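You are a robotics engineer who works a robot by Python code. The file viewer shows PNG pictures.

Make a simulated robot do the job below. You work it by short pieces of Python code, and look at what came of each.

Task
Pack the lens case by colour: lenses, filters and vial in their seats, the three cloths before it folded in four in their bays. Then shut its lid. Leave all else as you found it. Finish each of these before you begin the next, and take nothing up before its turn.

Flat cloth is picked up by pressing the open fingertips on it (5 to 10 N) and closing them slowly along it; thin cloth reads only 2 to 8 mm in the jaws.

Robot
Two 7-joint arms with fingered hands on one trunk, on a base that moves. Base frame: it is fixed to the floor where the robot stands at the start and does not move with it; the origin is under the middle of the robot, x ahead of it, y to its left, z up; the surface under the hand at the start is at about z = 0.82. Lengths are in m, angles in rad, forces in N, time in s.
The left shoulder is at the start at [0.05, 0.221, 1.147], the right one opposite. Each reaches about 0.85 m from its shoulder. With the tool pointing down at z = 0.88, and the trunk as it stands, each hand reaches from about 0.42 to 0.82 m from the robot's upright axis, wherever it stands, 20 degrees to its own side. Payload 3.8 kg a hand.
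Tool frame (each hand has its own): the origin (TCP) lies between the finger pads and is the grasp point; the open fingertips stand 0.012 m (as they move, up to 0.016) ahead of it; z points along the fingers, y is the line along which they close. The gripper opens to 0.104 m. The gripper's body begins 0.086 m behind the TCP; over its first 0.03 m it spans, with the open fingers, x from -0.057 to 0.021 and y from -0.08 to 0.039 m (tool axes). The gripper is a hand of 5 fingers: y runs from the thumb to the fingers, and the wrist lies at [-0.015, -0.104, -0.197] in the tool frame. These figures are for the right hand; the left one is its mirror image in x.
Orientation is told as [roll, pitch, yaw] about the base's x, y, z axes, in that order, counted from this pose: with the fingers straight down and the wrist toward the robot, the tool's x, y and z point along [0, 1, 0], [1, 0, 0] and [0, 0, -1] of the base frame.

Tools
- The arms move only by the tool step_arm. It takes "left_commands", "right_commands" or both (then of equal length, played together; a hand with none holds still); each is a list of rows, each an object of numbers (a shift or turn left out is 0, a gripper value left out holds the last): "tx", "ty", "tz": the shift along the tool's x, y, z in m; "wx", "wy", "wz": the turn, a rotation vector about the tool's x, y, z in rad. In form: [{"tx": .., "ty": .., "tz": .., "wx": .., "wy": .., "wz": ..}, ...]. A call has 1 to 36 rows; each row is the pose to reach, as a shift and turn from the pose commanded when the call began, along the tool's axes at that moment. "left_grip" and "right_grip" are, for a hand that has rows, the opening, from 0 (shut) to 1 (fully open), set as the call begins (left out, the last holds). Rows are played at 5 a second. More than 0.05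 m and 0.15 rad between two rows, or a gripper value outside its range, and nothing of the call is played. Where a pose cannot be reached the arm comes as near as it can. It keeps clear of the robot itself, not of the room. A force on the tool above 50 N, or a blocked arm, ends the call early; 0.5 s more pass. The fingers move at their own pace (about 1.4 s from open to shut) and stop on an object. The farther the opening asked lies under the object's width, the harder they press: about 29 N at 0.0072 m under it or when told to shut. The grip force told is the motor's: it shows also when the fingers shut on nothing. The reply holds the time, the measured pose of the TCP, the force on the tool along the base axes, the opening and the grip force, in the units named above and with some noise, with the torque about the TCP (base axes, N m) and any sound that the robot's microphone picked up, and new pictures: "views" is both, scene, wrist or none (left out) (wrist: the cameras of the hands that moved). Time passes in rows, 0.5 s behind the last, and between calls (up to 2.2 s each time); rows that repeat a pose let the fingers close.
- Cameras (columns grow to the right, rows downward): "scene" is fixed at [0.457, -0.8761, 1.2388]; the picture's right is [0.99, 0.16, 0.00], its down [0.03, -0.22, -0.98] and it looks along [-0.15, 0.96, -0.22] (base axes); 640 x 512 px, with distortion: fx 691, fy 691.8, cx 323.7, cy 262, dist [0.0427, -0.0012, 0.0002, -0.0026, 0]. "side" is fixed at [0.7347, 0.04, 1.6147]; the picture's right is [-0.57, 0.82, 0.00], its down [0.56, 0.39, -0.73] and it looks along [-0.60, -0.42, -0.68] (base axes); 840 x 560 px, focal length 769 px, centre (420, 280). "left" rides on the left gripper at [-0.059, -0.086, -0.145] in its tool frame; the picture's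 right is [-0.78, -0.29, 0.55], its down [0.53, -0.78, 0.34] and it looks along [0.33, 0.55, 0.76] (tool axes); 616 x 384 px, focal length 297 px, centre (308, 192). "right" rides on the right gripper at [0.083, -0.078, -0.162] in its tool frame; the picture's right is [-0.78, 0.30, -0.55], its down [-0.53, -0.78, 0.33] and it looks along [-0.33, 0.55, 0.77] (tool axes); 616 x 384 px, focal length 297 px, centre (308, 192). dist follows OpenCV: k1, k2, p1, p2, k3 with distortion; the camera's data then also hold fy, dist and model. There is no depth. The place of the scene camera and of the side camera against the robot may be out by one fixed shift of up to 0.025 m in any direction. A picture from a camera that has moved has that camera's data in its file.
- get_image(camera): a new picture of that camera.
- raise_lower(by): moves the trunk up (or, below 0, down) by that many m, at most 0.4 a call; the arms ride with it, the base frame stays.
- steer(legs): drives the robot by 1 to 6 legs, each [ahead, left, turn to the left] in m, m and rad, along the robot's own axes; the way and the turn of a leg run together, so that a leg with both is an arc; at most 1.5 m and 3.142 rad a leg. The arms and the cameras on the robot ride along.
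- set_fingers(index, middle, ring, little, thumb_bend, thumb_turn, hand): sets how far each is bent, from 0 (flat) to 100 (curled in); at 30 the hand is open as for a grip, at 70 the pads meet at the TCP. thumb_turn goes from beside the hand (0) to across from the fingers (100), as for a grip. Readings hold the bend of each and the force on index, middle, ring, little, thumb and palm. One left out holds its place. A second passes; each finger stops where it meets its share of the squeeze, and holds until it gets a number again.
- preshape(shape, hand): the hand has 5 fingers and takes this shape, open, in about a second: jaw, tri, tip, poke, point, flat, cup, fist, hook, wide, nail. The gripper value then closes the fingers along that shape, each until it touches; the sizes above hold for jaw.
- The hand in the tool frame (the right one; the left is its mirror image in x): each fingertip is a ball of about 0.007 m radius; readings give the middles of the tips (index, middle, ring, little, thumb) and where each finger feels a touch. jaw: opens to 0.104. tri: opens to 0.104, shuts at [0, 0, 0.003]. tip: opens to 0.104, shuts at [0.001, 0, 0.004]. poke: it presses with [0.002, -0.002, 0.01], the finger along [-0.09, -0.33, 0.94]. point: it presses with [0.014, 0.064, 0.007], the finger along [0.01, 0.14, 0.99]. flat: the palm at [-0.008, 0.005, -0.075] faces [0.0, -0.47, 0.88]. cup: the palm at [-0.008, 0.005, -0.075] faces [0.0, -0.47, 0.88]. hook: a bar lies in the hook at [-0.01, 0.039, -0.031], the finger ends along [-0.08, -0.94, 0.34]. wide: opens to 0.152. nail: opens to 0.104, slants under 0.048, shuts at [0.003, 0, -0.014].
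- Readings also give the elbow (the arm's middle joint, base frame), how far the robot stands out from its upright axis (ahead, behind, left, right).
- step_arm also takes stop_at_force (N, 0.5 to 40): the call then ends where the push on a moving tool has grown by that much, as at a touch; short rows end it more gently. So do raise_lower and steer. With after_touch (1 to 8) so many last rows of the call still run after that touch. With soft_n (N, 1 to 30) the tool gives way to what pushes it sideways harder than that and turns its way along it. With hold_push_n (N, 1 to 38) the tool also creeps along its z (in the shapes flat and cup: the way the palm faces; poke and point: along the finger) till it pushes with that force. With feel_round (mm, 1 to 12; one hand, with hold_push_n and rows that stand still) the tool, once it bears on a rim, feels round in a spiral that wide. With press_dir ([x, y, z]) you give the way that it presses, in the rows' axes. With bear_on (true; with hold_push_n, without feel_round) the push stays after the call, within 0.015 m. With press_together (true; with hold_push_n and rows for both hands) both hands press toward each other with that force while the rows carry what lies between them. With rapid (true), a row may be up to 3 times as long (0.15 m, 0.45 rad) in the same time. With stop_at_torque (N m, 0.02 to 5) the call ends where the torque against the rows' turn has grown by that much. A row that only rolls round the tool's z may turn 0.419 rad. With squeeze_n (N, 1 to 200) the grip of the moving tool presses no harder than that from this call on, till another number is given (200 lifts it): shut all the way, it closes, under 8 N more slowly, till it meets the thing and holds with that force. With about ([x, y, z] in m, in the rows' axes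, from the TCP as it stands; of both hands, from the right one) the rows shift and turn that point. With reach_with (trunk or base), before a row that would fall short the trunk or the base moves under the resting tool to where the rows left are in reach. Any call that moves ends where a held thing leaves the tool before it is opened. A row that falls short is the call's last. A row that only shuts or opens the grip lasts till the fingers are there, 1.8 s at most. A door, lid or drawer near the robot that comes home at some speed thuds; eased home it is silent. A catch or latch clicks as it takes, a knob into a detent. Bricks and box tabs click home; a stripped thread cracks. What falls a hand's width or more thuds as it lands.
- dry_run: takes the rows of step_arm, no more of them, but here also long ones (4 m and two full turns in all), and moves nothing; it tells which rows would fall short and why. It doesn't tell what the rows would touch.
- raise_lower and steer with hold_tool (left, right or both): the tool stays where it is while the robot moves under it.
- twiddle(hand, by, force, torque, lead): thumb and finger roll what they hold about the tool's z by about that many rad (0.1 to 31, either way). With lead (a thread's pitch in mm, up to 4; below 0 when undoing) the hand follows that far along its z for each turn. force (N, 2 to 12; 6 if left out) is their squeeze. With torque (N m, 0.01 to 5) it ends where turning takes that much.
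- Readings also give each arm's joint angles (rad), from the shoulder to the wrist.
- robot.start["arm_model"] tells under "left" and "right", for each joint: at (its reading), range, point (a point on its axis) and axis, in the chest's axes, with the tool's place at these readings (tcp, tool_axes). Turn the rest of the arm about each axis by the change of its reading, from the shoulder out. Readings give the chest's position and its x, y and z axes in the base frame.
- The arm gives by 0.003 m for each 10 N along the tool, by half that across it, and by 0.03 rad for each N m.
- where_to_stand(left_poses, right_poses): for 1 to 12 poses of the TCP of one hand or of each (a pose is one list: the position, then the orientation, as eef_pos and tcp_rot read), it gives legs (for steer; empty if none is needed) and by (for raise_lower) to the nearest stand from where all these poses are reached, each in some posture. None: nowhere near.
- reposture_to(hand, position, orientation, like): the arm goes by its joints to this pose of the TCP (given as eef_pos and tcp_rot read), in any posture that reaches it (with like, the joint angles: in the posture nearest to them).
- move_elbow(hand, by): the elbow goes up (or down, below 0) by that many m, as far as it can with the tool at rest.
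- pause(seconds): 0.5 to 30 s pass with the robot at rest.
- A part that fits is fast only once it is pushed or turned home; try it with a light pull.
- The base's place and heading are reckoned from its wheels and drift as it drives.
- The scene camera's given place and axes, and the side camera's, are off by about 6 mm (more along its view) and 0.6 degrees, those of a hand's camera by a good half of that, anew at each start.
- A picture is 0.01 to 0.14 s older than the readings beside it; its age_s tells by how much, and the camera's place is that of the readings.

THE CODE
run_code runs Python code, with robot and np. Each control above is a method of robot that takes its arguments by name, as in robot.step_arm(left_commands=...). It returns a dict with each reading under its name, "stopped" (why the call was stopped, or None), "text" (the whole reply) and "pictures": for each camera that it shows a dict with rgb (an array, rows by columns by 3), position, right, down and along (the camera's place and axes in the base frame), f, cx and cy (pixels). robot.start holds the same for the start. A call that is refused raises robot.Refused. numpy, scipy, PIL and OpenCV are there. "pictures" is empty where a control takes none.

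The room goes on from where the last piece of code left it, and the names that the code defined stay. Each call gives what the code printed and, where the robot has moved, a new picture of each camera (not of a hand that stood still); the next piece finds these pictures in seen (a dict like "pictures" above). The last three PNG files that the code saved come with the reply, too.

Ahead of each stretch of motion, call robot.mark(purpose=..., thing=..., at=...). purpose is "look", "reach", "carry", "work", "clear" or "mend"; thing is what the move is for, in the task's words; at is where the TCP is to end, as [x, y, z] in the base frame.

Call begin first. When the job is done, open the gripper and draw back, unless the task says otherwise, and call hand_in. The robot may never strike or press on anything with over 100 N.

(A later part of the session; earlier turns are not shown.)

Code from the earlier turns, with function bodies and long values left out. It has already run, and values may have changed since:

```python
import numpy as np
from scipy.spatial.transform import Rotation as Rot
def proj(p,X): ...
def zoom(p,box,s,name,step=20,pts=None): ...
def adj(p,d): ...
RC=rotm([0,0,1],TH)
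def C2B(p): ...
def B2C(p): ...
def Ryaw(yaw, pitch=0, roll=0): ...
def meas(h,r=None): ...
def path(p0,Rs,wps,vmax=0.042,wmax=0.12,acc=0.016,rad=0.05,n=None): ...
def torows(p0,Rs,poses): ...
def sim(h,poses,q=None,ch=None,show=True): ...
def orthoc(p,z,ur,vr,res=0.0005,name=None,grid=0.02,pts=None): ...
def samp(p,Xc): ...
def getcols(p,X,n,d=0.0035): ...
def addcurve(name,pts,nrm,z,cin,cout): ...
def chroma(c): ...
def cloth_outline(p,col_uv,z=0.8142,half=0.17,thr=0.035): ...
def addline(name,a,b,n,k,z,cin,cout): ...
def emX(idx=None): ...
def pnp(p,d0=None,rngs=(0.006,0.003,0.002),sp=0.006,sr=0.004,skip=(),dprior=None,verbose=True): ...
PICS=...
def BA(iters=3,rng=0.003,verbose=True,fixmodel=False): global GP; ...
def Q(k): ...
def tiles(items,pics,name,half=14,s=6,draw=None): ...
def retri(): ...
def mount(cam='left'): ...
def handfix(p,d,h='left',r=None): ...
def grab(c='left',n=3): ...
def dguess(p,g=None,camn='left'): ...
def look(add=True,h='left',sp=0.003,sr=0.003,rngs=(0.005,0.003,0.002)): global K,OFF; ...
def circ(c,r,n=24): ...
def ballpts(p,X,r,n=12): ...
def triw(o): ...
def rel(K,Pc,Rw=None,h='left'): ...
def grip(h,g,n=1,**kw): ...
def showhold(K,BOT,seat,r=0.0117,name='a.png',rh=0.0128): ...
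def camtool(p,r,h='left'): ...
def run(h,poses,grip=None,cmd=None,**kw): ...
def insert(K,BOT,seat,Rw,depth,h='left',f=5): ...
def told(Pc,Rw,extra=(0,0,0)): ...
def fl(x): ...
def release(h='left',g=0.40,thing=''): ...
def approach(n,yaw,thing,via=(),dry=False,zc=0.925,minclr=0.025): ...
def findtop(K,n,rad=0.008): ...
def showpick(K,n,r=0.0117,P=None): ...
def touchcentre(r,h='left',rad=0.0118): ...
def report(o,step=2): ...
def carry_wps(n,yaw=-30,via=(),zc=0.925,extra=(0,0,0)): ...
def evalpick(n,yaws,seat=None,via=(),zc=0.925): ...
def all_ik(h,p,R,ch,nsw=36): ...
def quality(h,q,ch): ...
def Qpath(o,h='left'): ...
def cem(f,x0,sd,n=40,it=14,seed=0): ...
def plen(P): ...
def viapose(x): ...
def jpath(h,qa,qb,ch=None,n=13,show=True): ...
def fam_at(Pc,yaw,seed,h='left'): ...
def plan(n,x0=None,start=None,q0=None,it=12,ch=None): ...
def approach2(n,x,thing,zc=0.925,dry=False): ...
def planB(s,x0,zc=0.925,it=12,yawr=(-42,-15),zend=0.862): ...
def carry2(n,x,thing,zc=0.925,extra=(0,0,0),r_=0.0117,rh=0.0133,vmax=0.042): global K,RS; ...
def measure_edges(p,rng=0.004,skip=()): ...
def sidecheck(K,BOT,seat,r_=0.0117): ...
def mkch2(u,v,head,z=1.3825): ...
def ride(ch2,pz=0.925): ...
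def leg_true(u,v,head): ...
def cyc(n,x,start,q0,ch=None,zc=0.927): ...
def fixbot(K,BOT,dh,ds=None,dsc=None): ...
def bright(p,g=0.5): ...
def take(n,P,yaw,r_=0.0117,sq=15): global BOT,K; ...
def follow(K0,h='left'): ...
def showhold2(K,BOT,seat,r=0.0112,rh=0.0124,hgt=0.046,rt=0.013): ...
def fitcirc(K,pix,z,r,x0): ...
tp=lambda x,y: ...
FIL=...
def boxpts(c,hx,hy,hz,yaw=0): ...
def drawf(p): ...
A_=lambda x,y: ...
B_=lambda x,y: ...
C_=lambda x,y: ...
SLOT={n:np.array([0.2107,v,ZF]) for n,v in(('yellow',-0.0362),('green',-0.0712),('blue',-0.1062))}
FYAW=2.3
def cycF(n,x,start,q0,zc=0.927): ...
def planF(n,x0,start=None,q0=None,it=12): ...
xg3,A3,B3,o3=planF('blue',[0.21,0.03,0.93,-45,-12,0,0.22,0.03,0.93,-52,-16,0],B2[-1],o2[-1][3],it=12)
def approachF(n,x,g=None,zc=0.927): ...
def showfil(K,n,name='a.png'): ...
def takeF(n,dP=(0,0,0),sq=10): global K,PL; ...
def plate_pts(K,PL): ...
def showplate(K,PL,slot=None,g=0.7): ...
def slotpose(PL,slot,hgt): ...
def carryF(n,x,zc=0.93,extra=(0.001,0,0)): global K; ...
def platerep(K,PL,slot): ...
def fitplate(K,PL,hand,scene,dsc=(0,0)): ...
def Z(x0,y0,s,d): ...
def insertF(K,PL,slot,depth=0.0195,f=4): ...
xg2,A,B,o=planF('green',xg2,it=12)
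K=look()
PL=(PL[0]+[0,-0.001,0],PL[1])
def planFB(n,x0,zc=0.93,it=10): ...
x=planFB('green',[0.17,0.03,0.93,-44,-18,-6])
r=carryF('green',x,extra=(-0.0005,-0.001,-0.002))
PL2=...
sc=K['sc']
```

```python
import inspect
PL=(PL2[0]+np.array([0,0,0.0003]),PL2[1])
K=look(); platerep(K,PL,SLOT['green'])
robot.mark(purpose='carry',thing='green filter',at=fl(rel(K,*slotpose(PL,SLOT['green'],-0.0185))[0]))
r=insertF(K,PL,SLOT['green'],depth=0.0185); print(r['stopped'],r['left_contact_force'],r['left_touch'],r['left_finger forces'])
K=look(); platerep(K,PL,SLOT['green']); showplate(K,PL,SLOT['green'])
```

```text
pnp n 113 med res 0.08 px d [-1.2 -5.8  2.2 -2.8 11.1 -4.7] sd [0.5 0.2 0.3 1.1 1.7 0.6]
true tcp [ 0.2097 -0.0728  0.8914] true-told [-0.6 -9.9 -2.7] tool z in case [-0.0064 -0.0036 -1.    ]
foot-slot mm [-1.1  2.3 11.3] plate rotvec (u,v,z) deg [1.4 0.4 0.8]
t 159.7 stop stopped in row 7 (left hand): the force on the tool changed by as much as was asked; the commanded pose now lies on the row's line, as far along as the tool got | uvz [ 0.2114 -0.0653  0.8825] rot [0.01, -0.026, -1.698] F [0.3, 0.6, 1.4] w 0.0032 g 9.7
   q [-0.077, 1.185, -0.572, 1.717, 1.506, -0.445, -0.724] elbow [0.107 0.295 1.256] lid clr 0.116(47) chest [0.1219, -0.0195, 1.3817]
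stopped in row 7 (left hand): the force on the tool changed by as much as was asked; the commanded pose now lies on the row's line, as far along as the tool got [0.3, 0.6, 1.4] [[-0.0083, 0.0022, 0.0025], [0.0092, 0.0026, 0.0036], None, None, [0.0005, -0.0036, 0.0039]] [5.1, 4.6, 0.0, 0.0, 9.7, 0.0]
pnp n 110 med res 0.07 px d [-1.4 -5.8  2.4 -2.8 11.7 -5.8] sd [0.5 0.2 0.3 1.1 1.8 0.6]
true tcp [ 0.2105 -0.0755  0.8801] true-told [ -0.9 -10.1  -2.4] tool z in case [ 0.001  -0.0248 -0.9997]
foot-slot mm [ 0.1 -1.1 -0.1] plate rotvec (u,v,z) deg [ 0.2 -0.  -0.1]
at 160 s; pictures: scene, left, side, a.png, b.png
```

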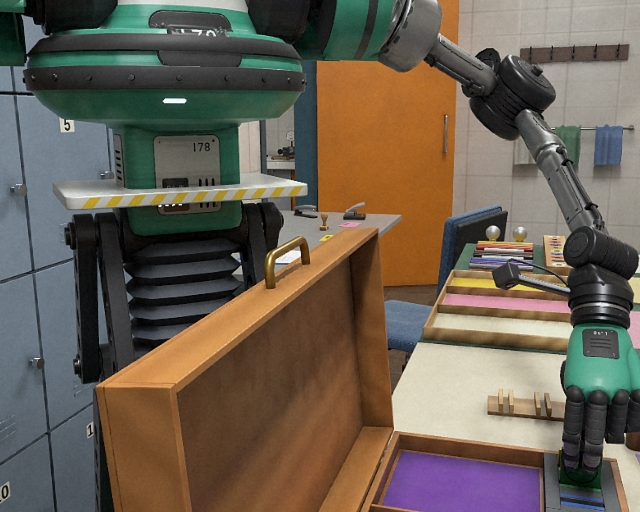

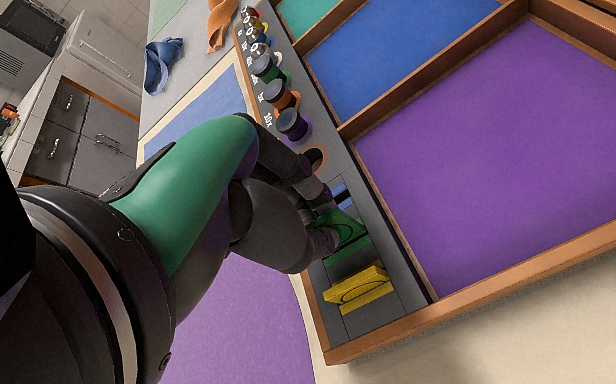

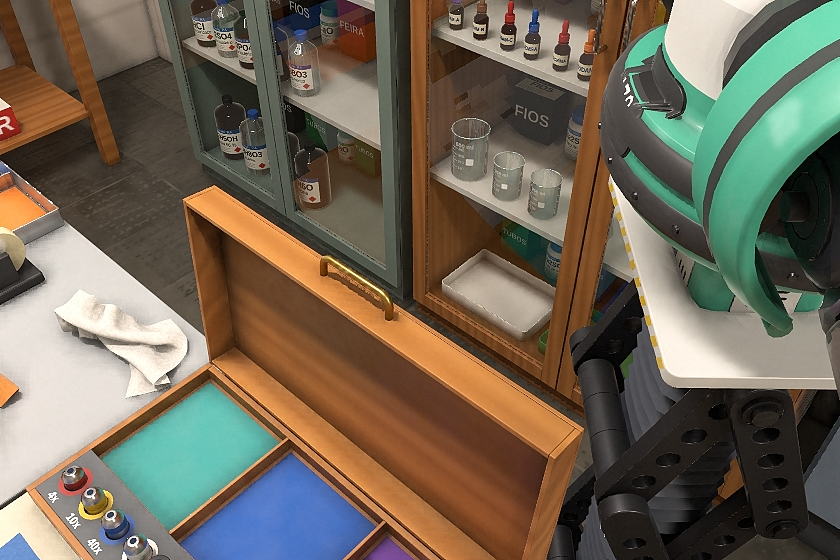

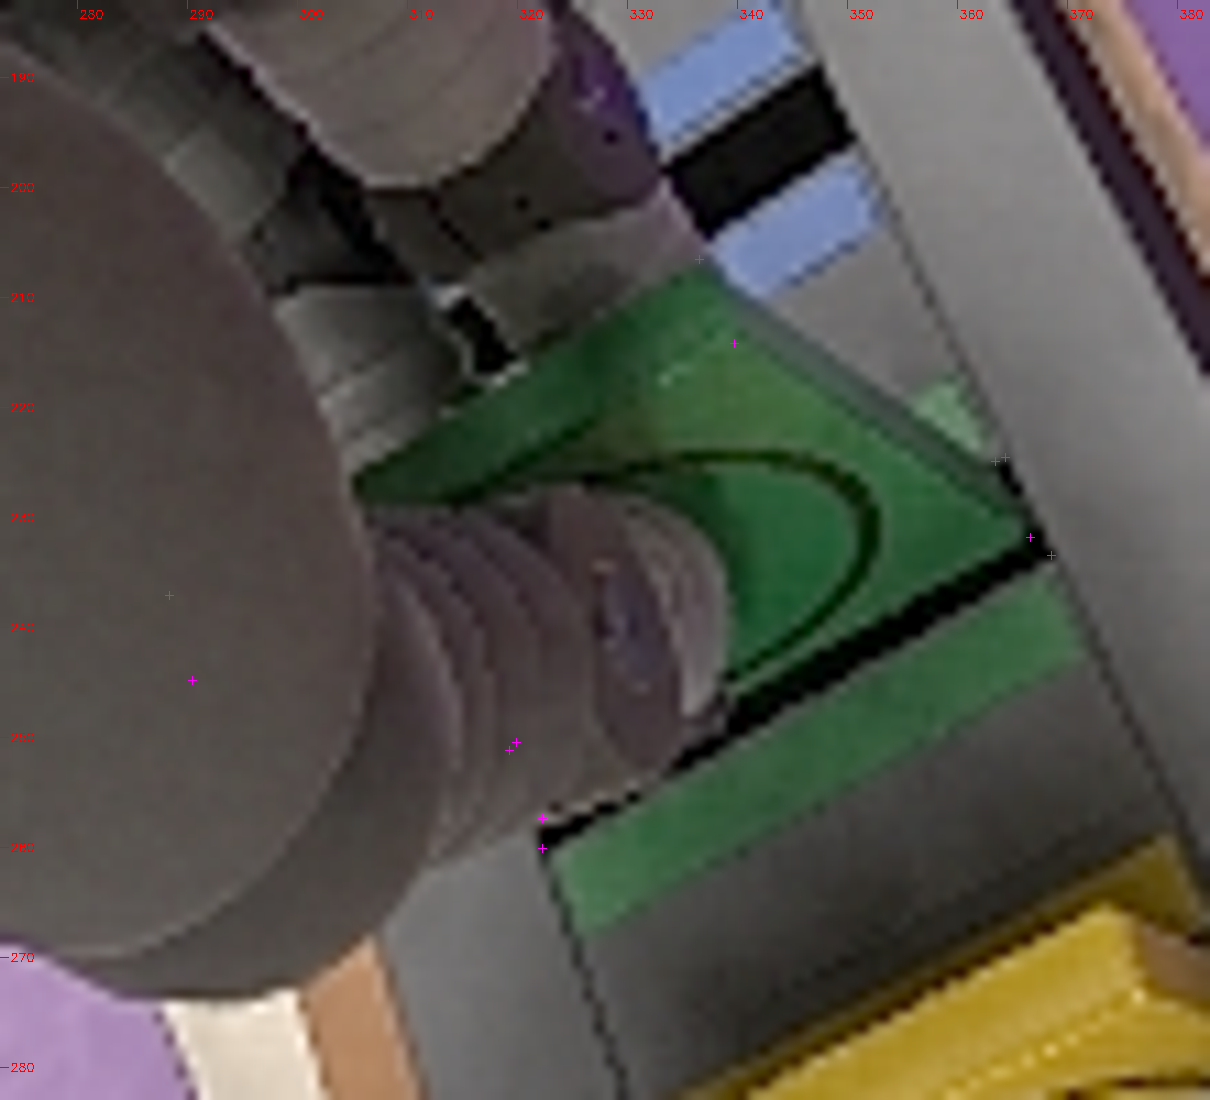

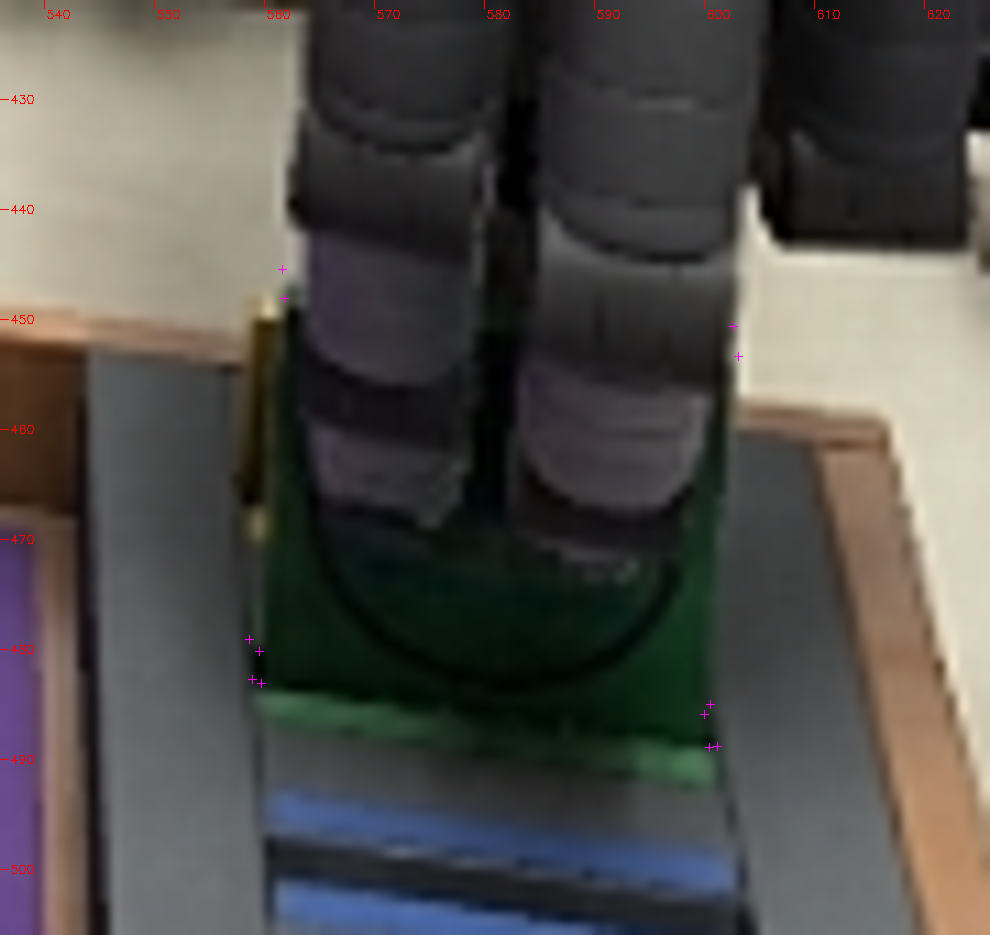

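```python
pt,Rt=K['tool']; c0=B2C(pt)
robot.mark(purpose='carry',thing='green filter',at=fl(rel(K,c0+[0,0.0013,-0.018],Rt)[0]))
ps=[rel(K,c0+[0,dv,dz],Rt) for dv,dz in [(0.0008,0.0008),(0.0013,0.0006),(0.0013,-0.0005),(0.0013,-0.002),(0.0013,-0.005),(0.0013,-0.010),(0.0013,-0.0145),(0.0013,-0.0172),(0.0013,-0.0182)]]
r=run('left',ps,stop_at_force=4); print(r['stopped'],r['left_contact_force'],r['left_touch'],r['left_finger forces'])
K=look(); platerep(K,PL,SLOT['green']); showplate(K,PL,SLOT['green'])
```

```text
t 161.5 stop stopped in row 6 (left hand): the force on the tool changed by as much as was asked; the commanded pose now lies on the row's line, as far along as the tool got | uvz [ 0.2116 -0.0646  0.8811] rot [0.009, -0.026, -1.697] F [0.7, 0.5, 1.5] w 0.0032 g 9.8
   q [-0.077, 1.182, -0.571, 1.714, 1.51, -0.443, -0.731] elbow [0.107 0.295 1.255] lid clr 0.116(47) chest [0.1219, -0.0195, 1.3817]
stopped in row 6 (left hand): the force on the tool changed by as much as was asked; the commanded pose now lies on the row's line, as far along as the tool got [0.7, 0.5, 1.5] [[-0.0084, 0.002, 0.0029], [0.0096, 0.0016, 0.0026], None, None, [0.0007, -0.0039, 0.0024]] [5.1, 4.4, 0.1, 0.0, 9.9, 0.1]
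pnp n 110 med res 0.08 px d [-1.2 -5.7  2.4 -3.  11.8 -5.7] sd [0.5 0.2 0.3 1.1 1.7 0.6]
true tcp [ 0.2109 -0.0746  0.8787] true-told [ -0.7 -10.   -2.4] tool z in case [ 0.     -0.025  -0.9997]
foot-slot mm [ 0.4 -0.2 -1.5] plate rotvec (u,v,z) deg [ 0.2  0.  -0. ]
at 161 s; pictures: scene, side, a.png, b.png
```

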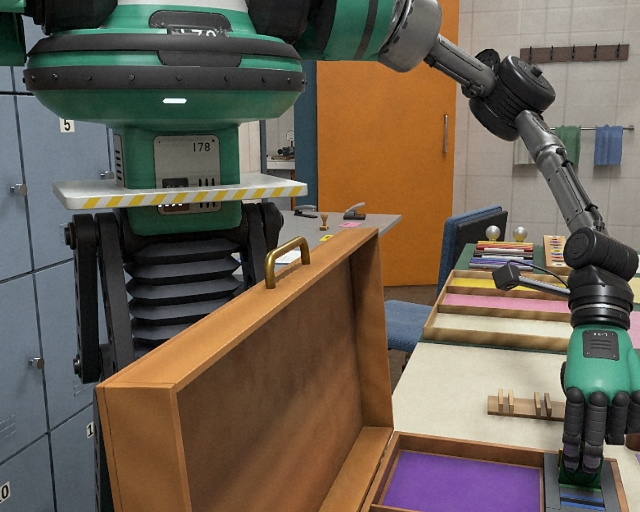

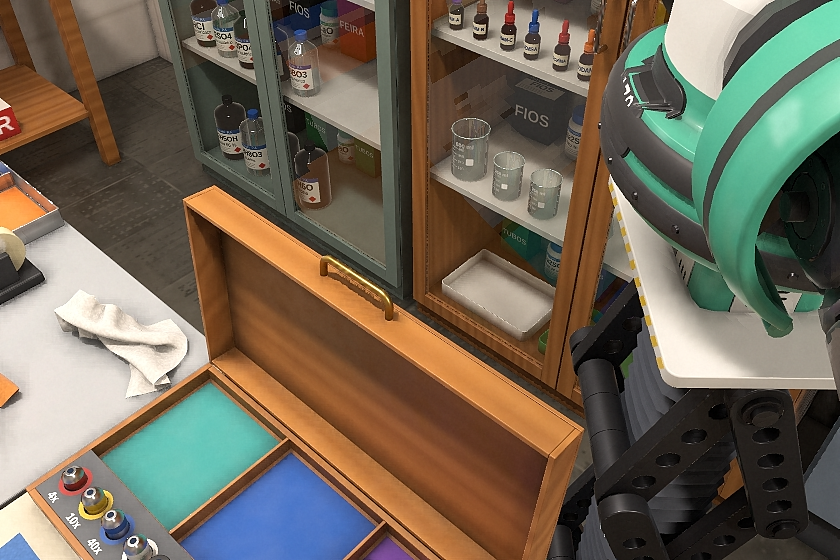

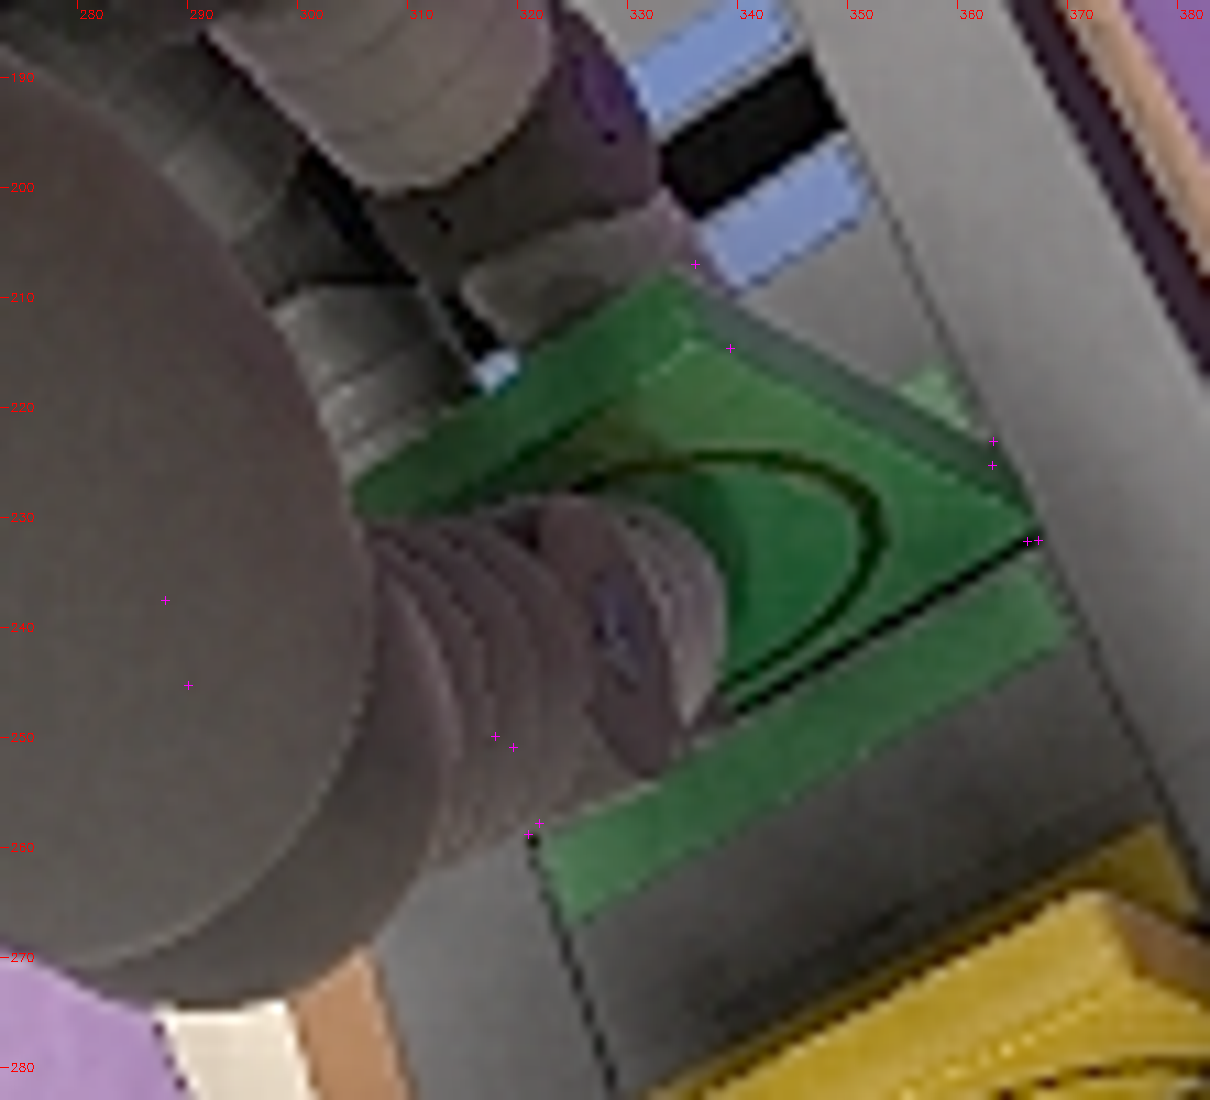

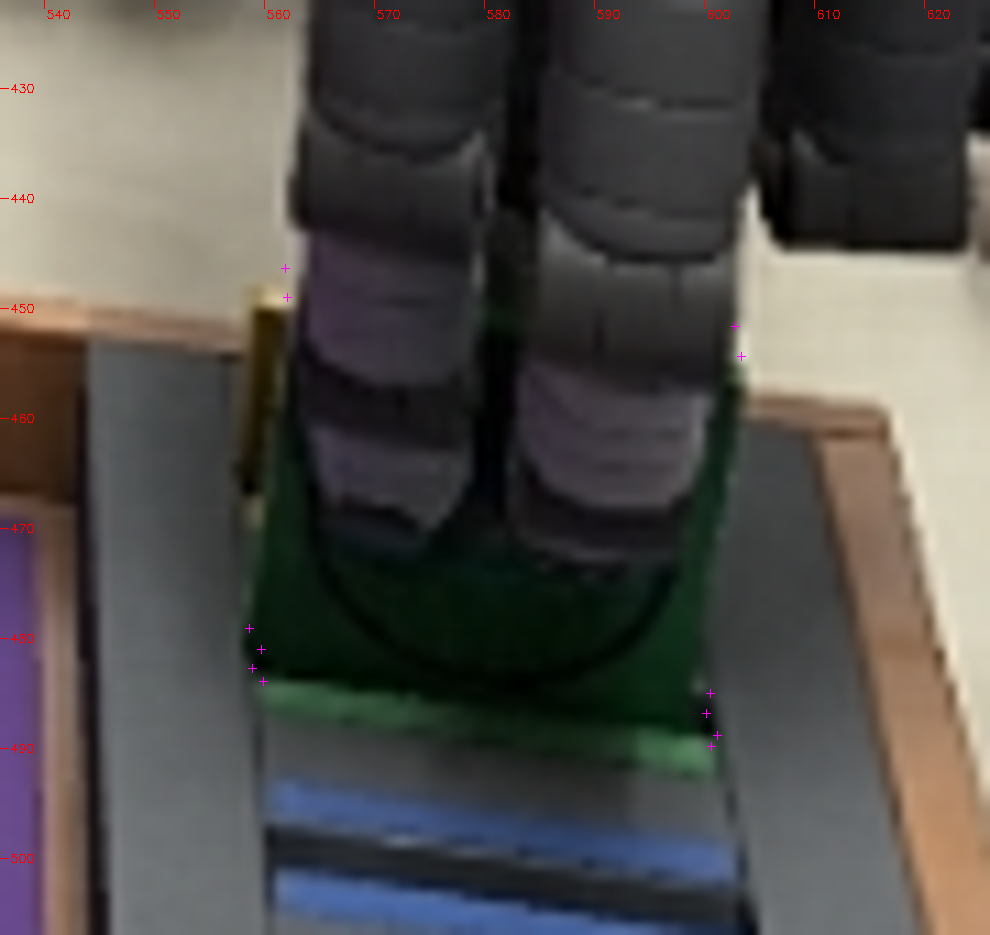

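```python
pt,Rt=K['tool']
ax=Rt.T@RC@np.array([0,1,0.]); 
for sgn in (1,-1):
    dR=Rot.from_rotvec(ax*sgn*np.radians(3.4)).as_matrix(); piv=np.array([0,-0.001,0.003])
    P_=(piv+dR@(PL[0]-piv)+np.array([0,0,0.0003]),dR@PL[1])
    if (B2C(pt+Rt@P_[0])-SLOT['green'])[0]<0: PL3=P_
platerep(K,PL3,SLOT['green'])
PL=PL3
ft=B2C(pt+Rt@PL[0])-SLOT['green']
sl=SLOT['green']+[0.0002,ft[1],0]
hs=[0.0003,0.0,-0.0015,-0.004,-0.009,-0.014,-0.0175,-0.019]
ps=[rel(K,*slotpose(PL,sl,a)) for a in hs]
print(np.round((ps[0][0]-meas('left')[0])*1e3,1))
robot.mark(purpose='carry',thing='green filter',at=fl(ps[-1][0]))
r=run('left',ps,stop_at_force=4); print(r['stopped'],r['left_contact_force'],r['left_touch'],r['left_finger forces'])
K=look(); platerep(K,PL,SLOT['green']); showplate(K,PL,SLOT['green'])
```

```text
foot-slot mm [-1.3 -0.2 -1.8] plate rotvec (u,v,z) deg [ 0.2  3.4 -0.1]
[-0.4  0.2  2.1]
t 163.0 stop stopped in row 5 (left hand): the force on the tool changed by as much as was asked; the commanded pose now lies on the row's line, as far along as the tool got | uvz [ 0.2114 -0.0651  0.8825] rot [0.063, -0.028, -1.698] F [-0.6, 0.4, 1.9] w 0.0038 g 9.9
   q [-0.094, 1.203, -0.583, 1.754, 1.375, -0.391, -0.623] elbow [0.106 0.298 1.26 ] lid clr 0.107(47) chest [0.1223, -0.0196, 1.3817]
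stopped in row 5 (left hand): the force on the tool changed by as much as was asked; the commanded pose now lies on the row's line, as far along as the tool got [-0.6, 0.4, 1.9] [[-0.0081, 0.0022, 0.003], [0.0088, 0.0022, 0.003], None, None, [0.0, -0.0039, 0.0025]] [4.1, 5.2, 0.1, 0.0, 9.7, 0.0]
pnp n 112 med res 0.09 px d [-1.6 -5.5  2.2 -2.9 10.7 -5.2] sd [0.5 0.2 0.3 1.1 1.8 0.7]
true tcp [ 0.2107 -0.0749  0.8799] true-told [-0.6 -9.8 -2.6] tool z in case [ 0.055  -0.0268 -0.9981]
foot-slot mm [ 0.3 -0.6 -0.5] plate rotvec (u,v,z) deg [0.1 0.3 0. ]
at 163 s; pictures: scene, left, side, a.png, b.png
```

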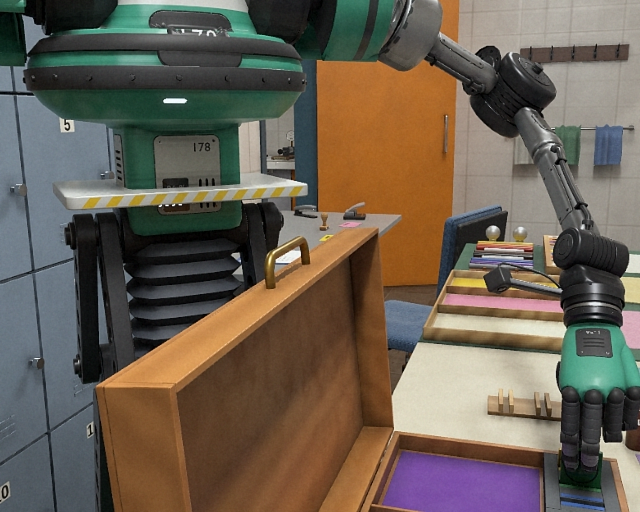

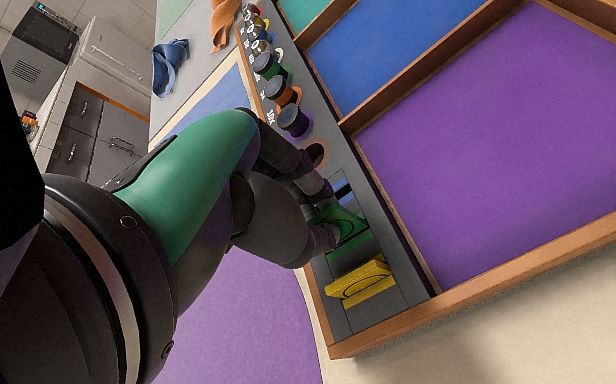

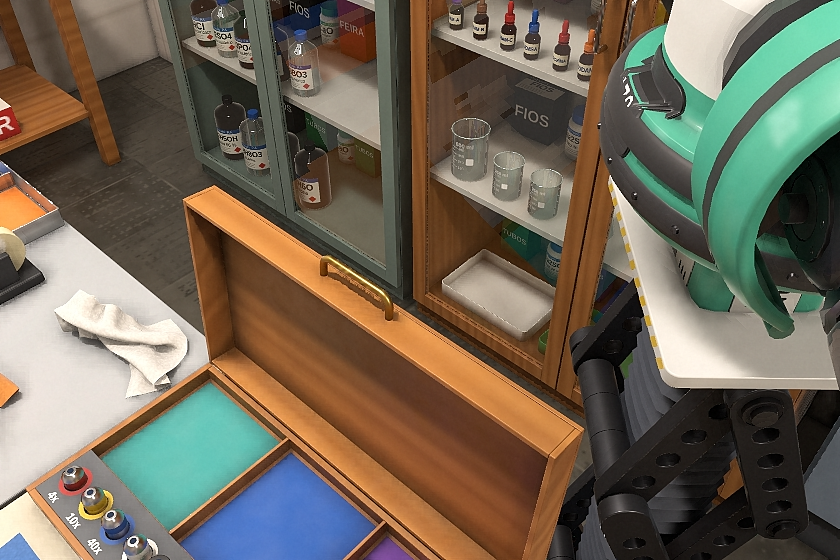

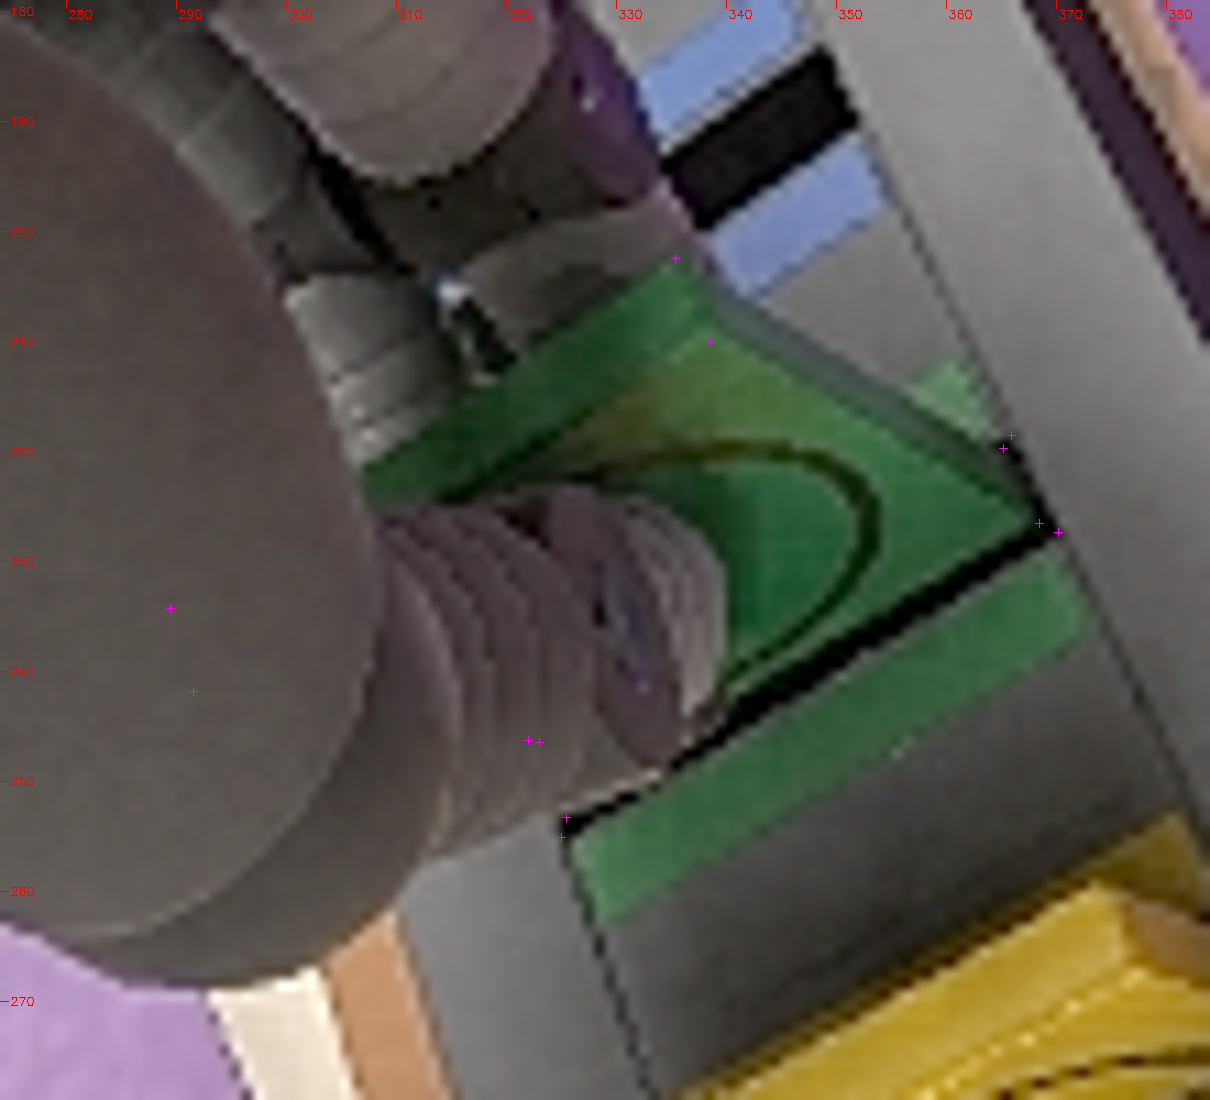

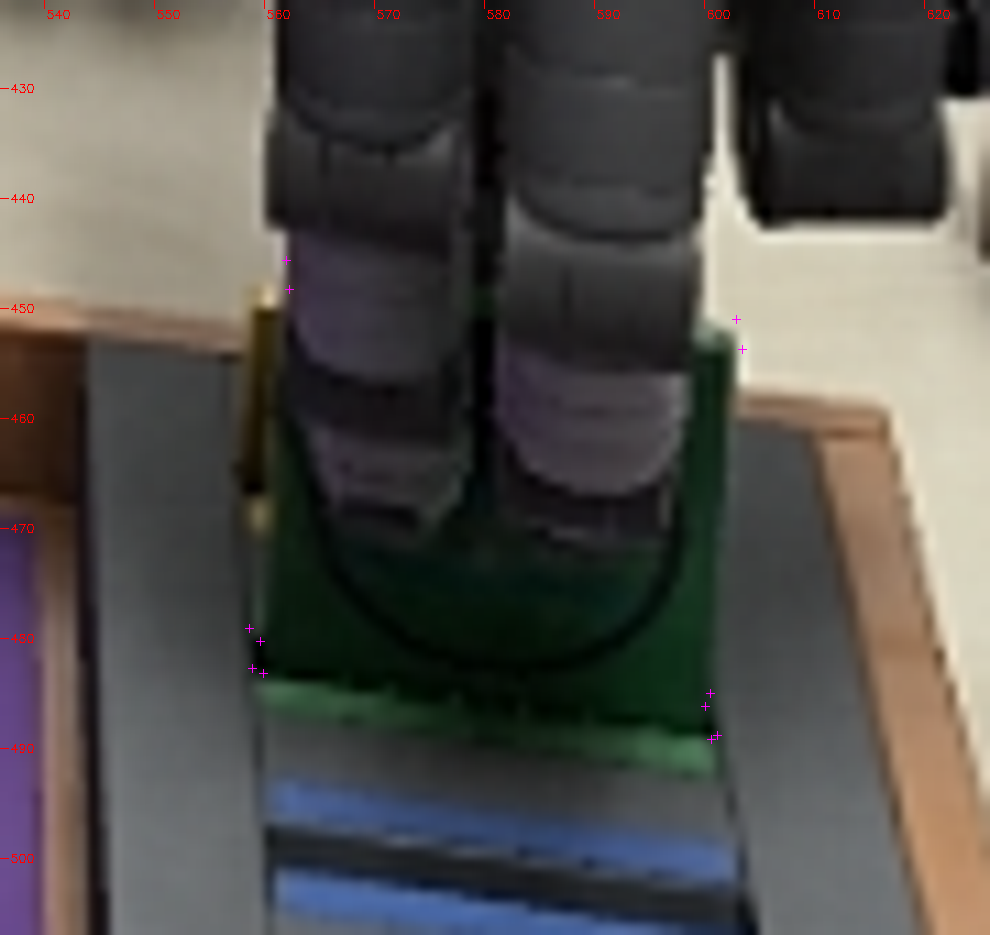

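```python
pt,Rt=K['tool']; c0=B2C(pt)
ps=[rel(K,c0+[0,dv,dz],Rt) for dv,dz in [(0.0009,0.0006),(0.0012,0.0004),(0.0012,-0.0006),(0.0012,-0.002),(0.0011,-0.005),(0.0011,-0.010),(0.0011,-0.0145),(0.0011,-0.0172),(0.0011,-0.0182)]]
r=run('left',ps,stop_at_force=4); print(r['stopped'],r['left_contact_force'],r['left_touch'],r['left_finger forces'])
K=look(); platerep(K,PL,SLOT['green']); showplate(K,PL,SLOT['green'])
```

```text
t 165.2 stop None | uvz [ 0.2117 -0.064   0.8643] rot [0.065, -0.028, -1.698] F [0.3, 0.3, 0.0] w 0.0028 g 9.7
   q [-0.08, 1.15, -0.6, 1.695, 1.398, -0.387, -0.691] elbow [0.102 0.293 1.246] lid clr 0.106(47) chest [0.1219, -0.0195, 1.3817]
None [0.3, 0.3, 0.0] [[-0.0088, 0.0021, 0.0043], [0.0073, 0.0018, 0.0033], None, None, [-0.0009, -0.0038, 0.0025]] [4.2, 4.5, 0.1, 0.0, 8.9, 0.0]
pnp n 100 med res 0.10 px d [-2.1 -5.7  2.4 -2.9 10.1 -6.3] sd [0.5 0.2 0.3 1.1 1.8 0.7]
true tcp [ 0.2106 -0.0742  0.862 ] true-told [ -1.1 -10.2  -2.3] tool z in case [ 0.0576 -0.0268 -0.998 ]
foot-slot mm [  0.2   0.1 -18.4] plate rotvec (u,v,z) deg [ 0.1  0.1 -0. ]
at 165 s; pictures: scene, left, side, a.png, b.png
```

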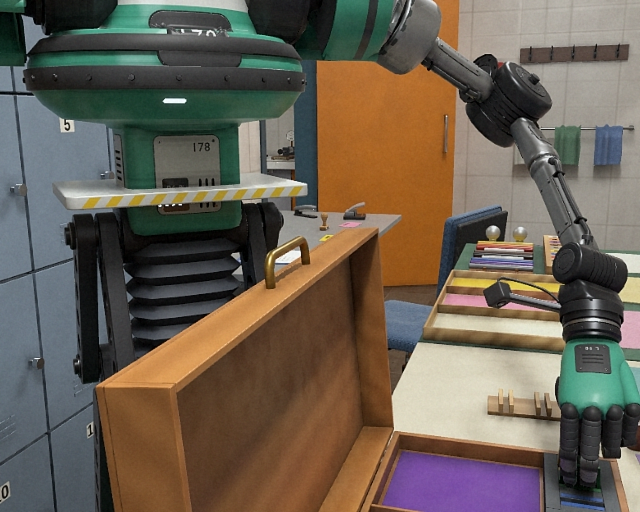

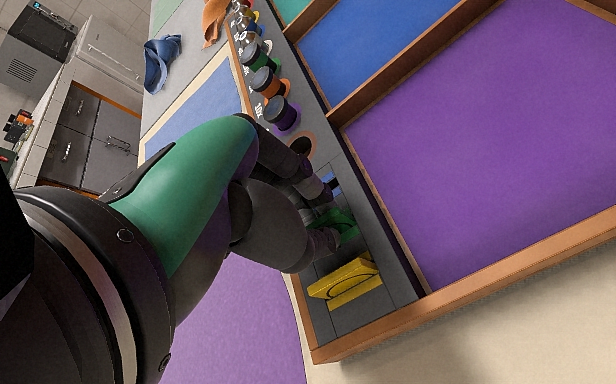

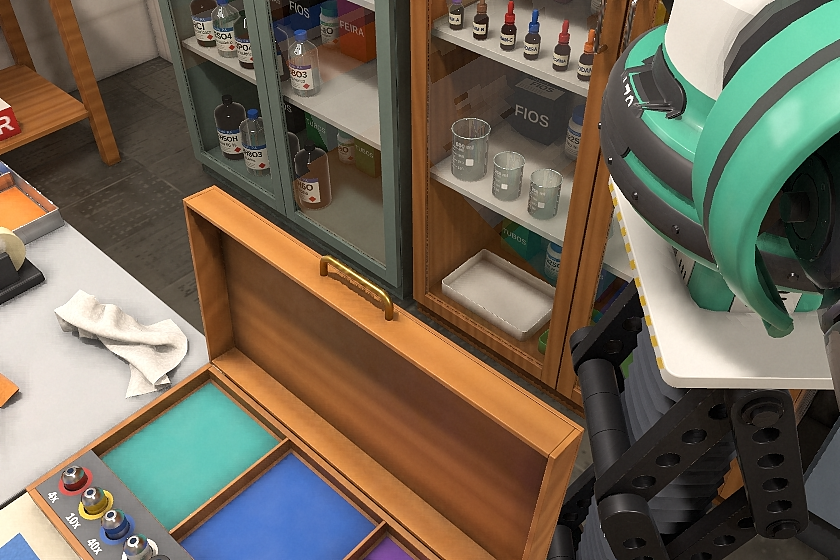

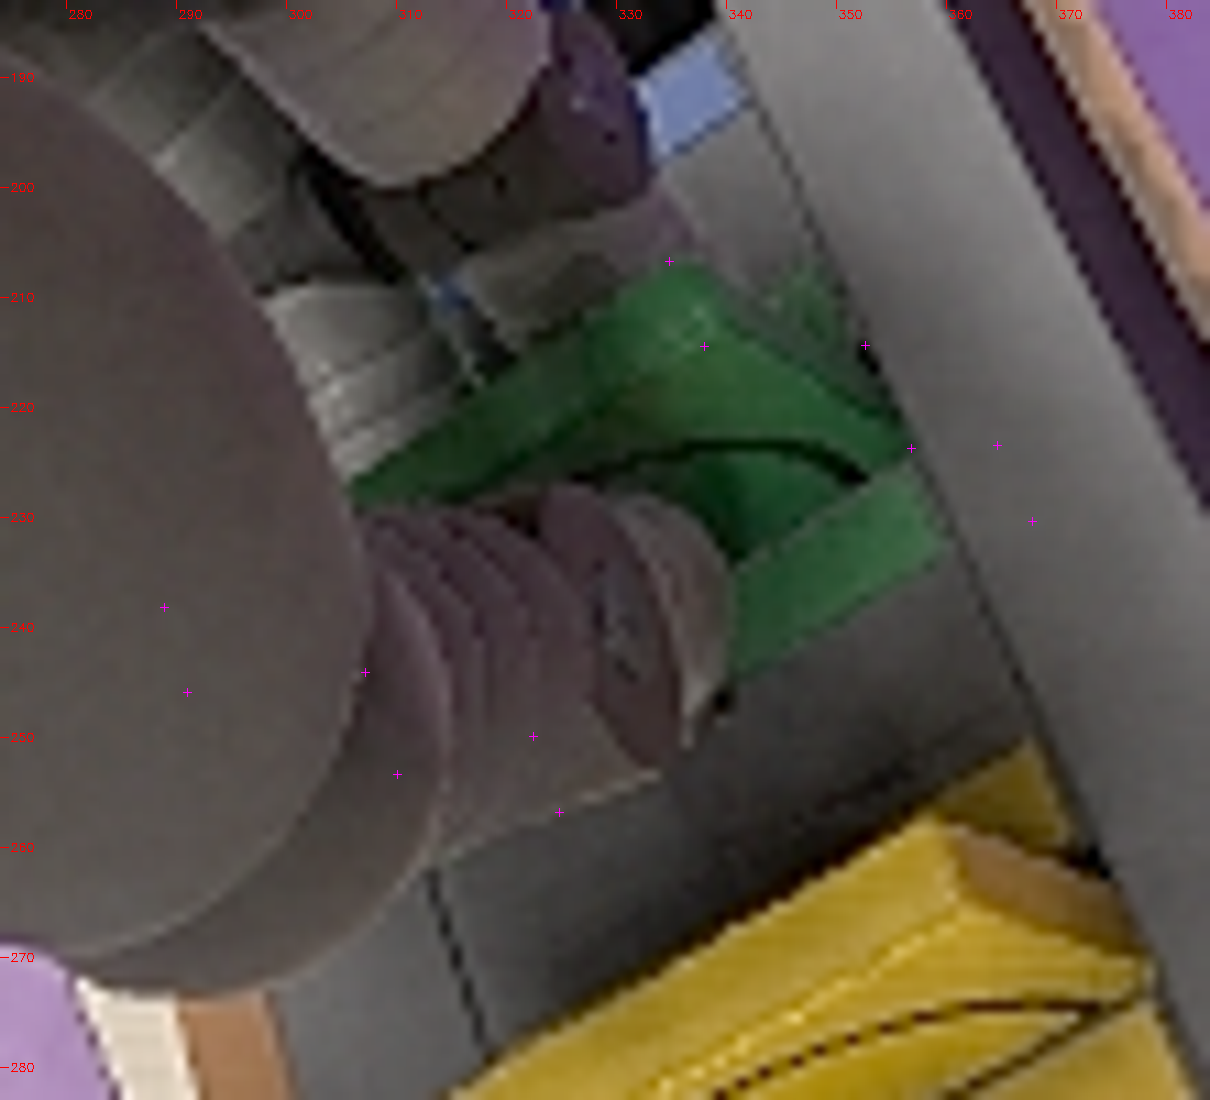

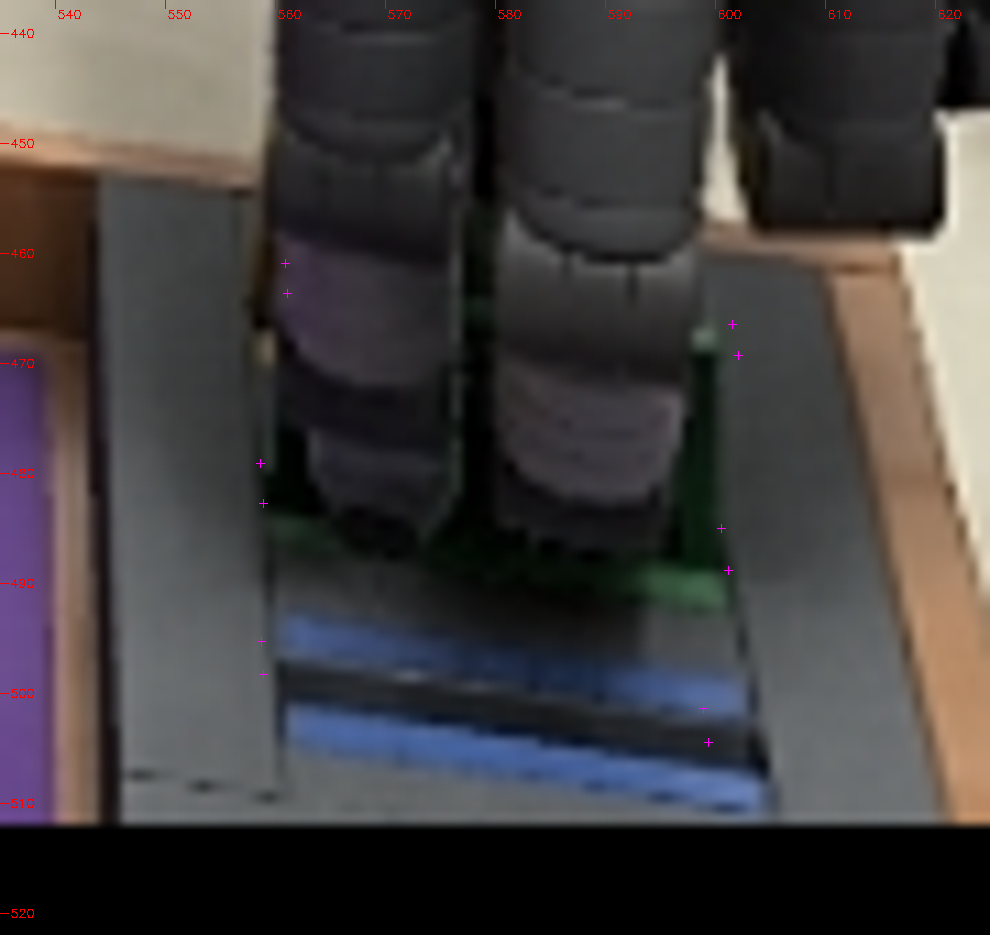

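```python
x,A,B,o=planF('blue',xg3,it=10); xb=x
```

```text
blue cost 3.28 [0.21, 0.04, 0.93, -32.32, -24.04, -2.88, 0.22, -0.0, 0.92, -45.05, -5.97, -0.66] {'clr': 2.28, 'q6': 0.86, 'lim': 1.74, 'elb': 4.9, 'dq': 1.01, 'err': 1.49} len 1.24 rows 20 18 minclr row 31 sph 47
  pick q [-0.1   1.59 -1.19  1.95 -0.19 -0.85  2.55] end q [ 0.23  1.13 -0.89  1.62  1.42 -0.42 -0.59] [0.12 0.26 1.24]
at 165 s; pictures: none, as the robot has not moved
```

```python
release(g=0.2,thing='green filter')
r=approachF('blue',xb); K=look(); showfil(K,'blue')
sc=adj(grab('scene',5),PICS[5]['d']); X=C2B(boxpts(FIL['blue'],0.003,0.02,0.04,np.radians(FYAW))); zoom(sc,(530,370,630,512),7,'b.png',10,proj(sc,X))
```

```text
t 166.9 stop None | uvz [ 0.212  -0.0642  0.8645] rot [0.065, -0.028, -1.698] F [0.4, 0.1, -0.1] w 0.0213 g 0.1
   q [-0.08, 1.15, -0.6, 1.695, 1.398, -0.387, -0.689] elbow [0.102 0.293 1.246] lid clr 0.106(47) chest [0.1219, -0.0195, 1.3817]
   tips [[-0.009, 0.0175, 0.0034], [0.009, 0.0169, 0.0035], [0.0252, -0.0059, -0.0565], [0.0352, -0.0074, -0.0625], [0.0, -0.0182, 0.0034]] ff [0.1, 0.0, 0.0, 0.0, 0.1, 0.0]
t 171.1 stop None | uvz [0.2216 0.1842 0.894 ] rot [0.0, 0.001, -0.07] F [0.4, 0.5, 0.8] w 0.0213 g 0.0
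   q [-0.099, 1.719, -1.182, 2.077, -0.15, -0.869, 2.566] elbow [0.126 0.317 1.397] lid clr 0.156(47) chest [0.1222, -0.0194, 1.3817]
   sim q [-0.093  1.718 -1.189  2.077 -0.154 -0.87   2.564] rows 19
pnp n 27 med res 0.10 px d [ 1.6 -9.1  2.7 -3.7 -5.   1.9] sd [0.8 1.2 1.2 3.  3.  2.3]
true tcp [0.2276 0.1772 0.8924] true-told [ 6.  -7.  -1.6] tool z in case [-0.0013 -0.0013 -1.    ]
at 171 s; pictures: scene, left, side, a.png, b.png
```

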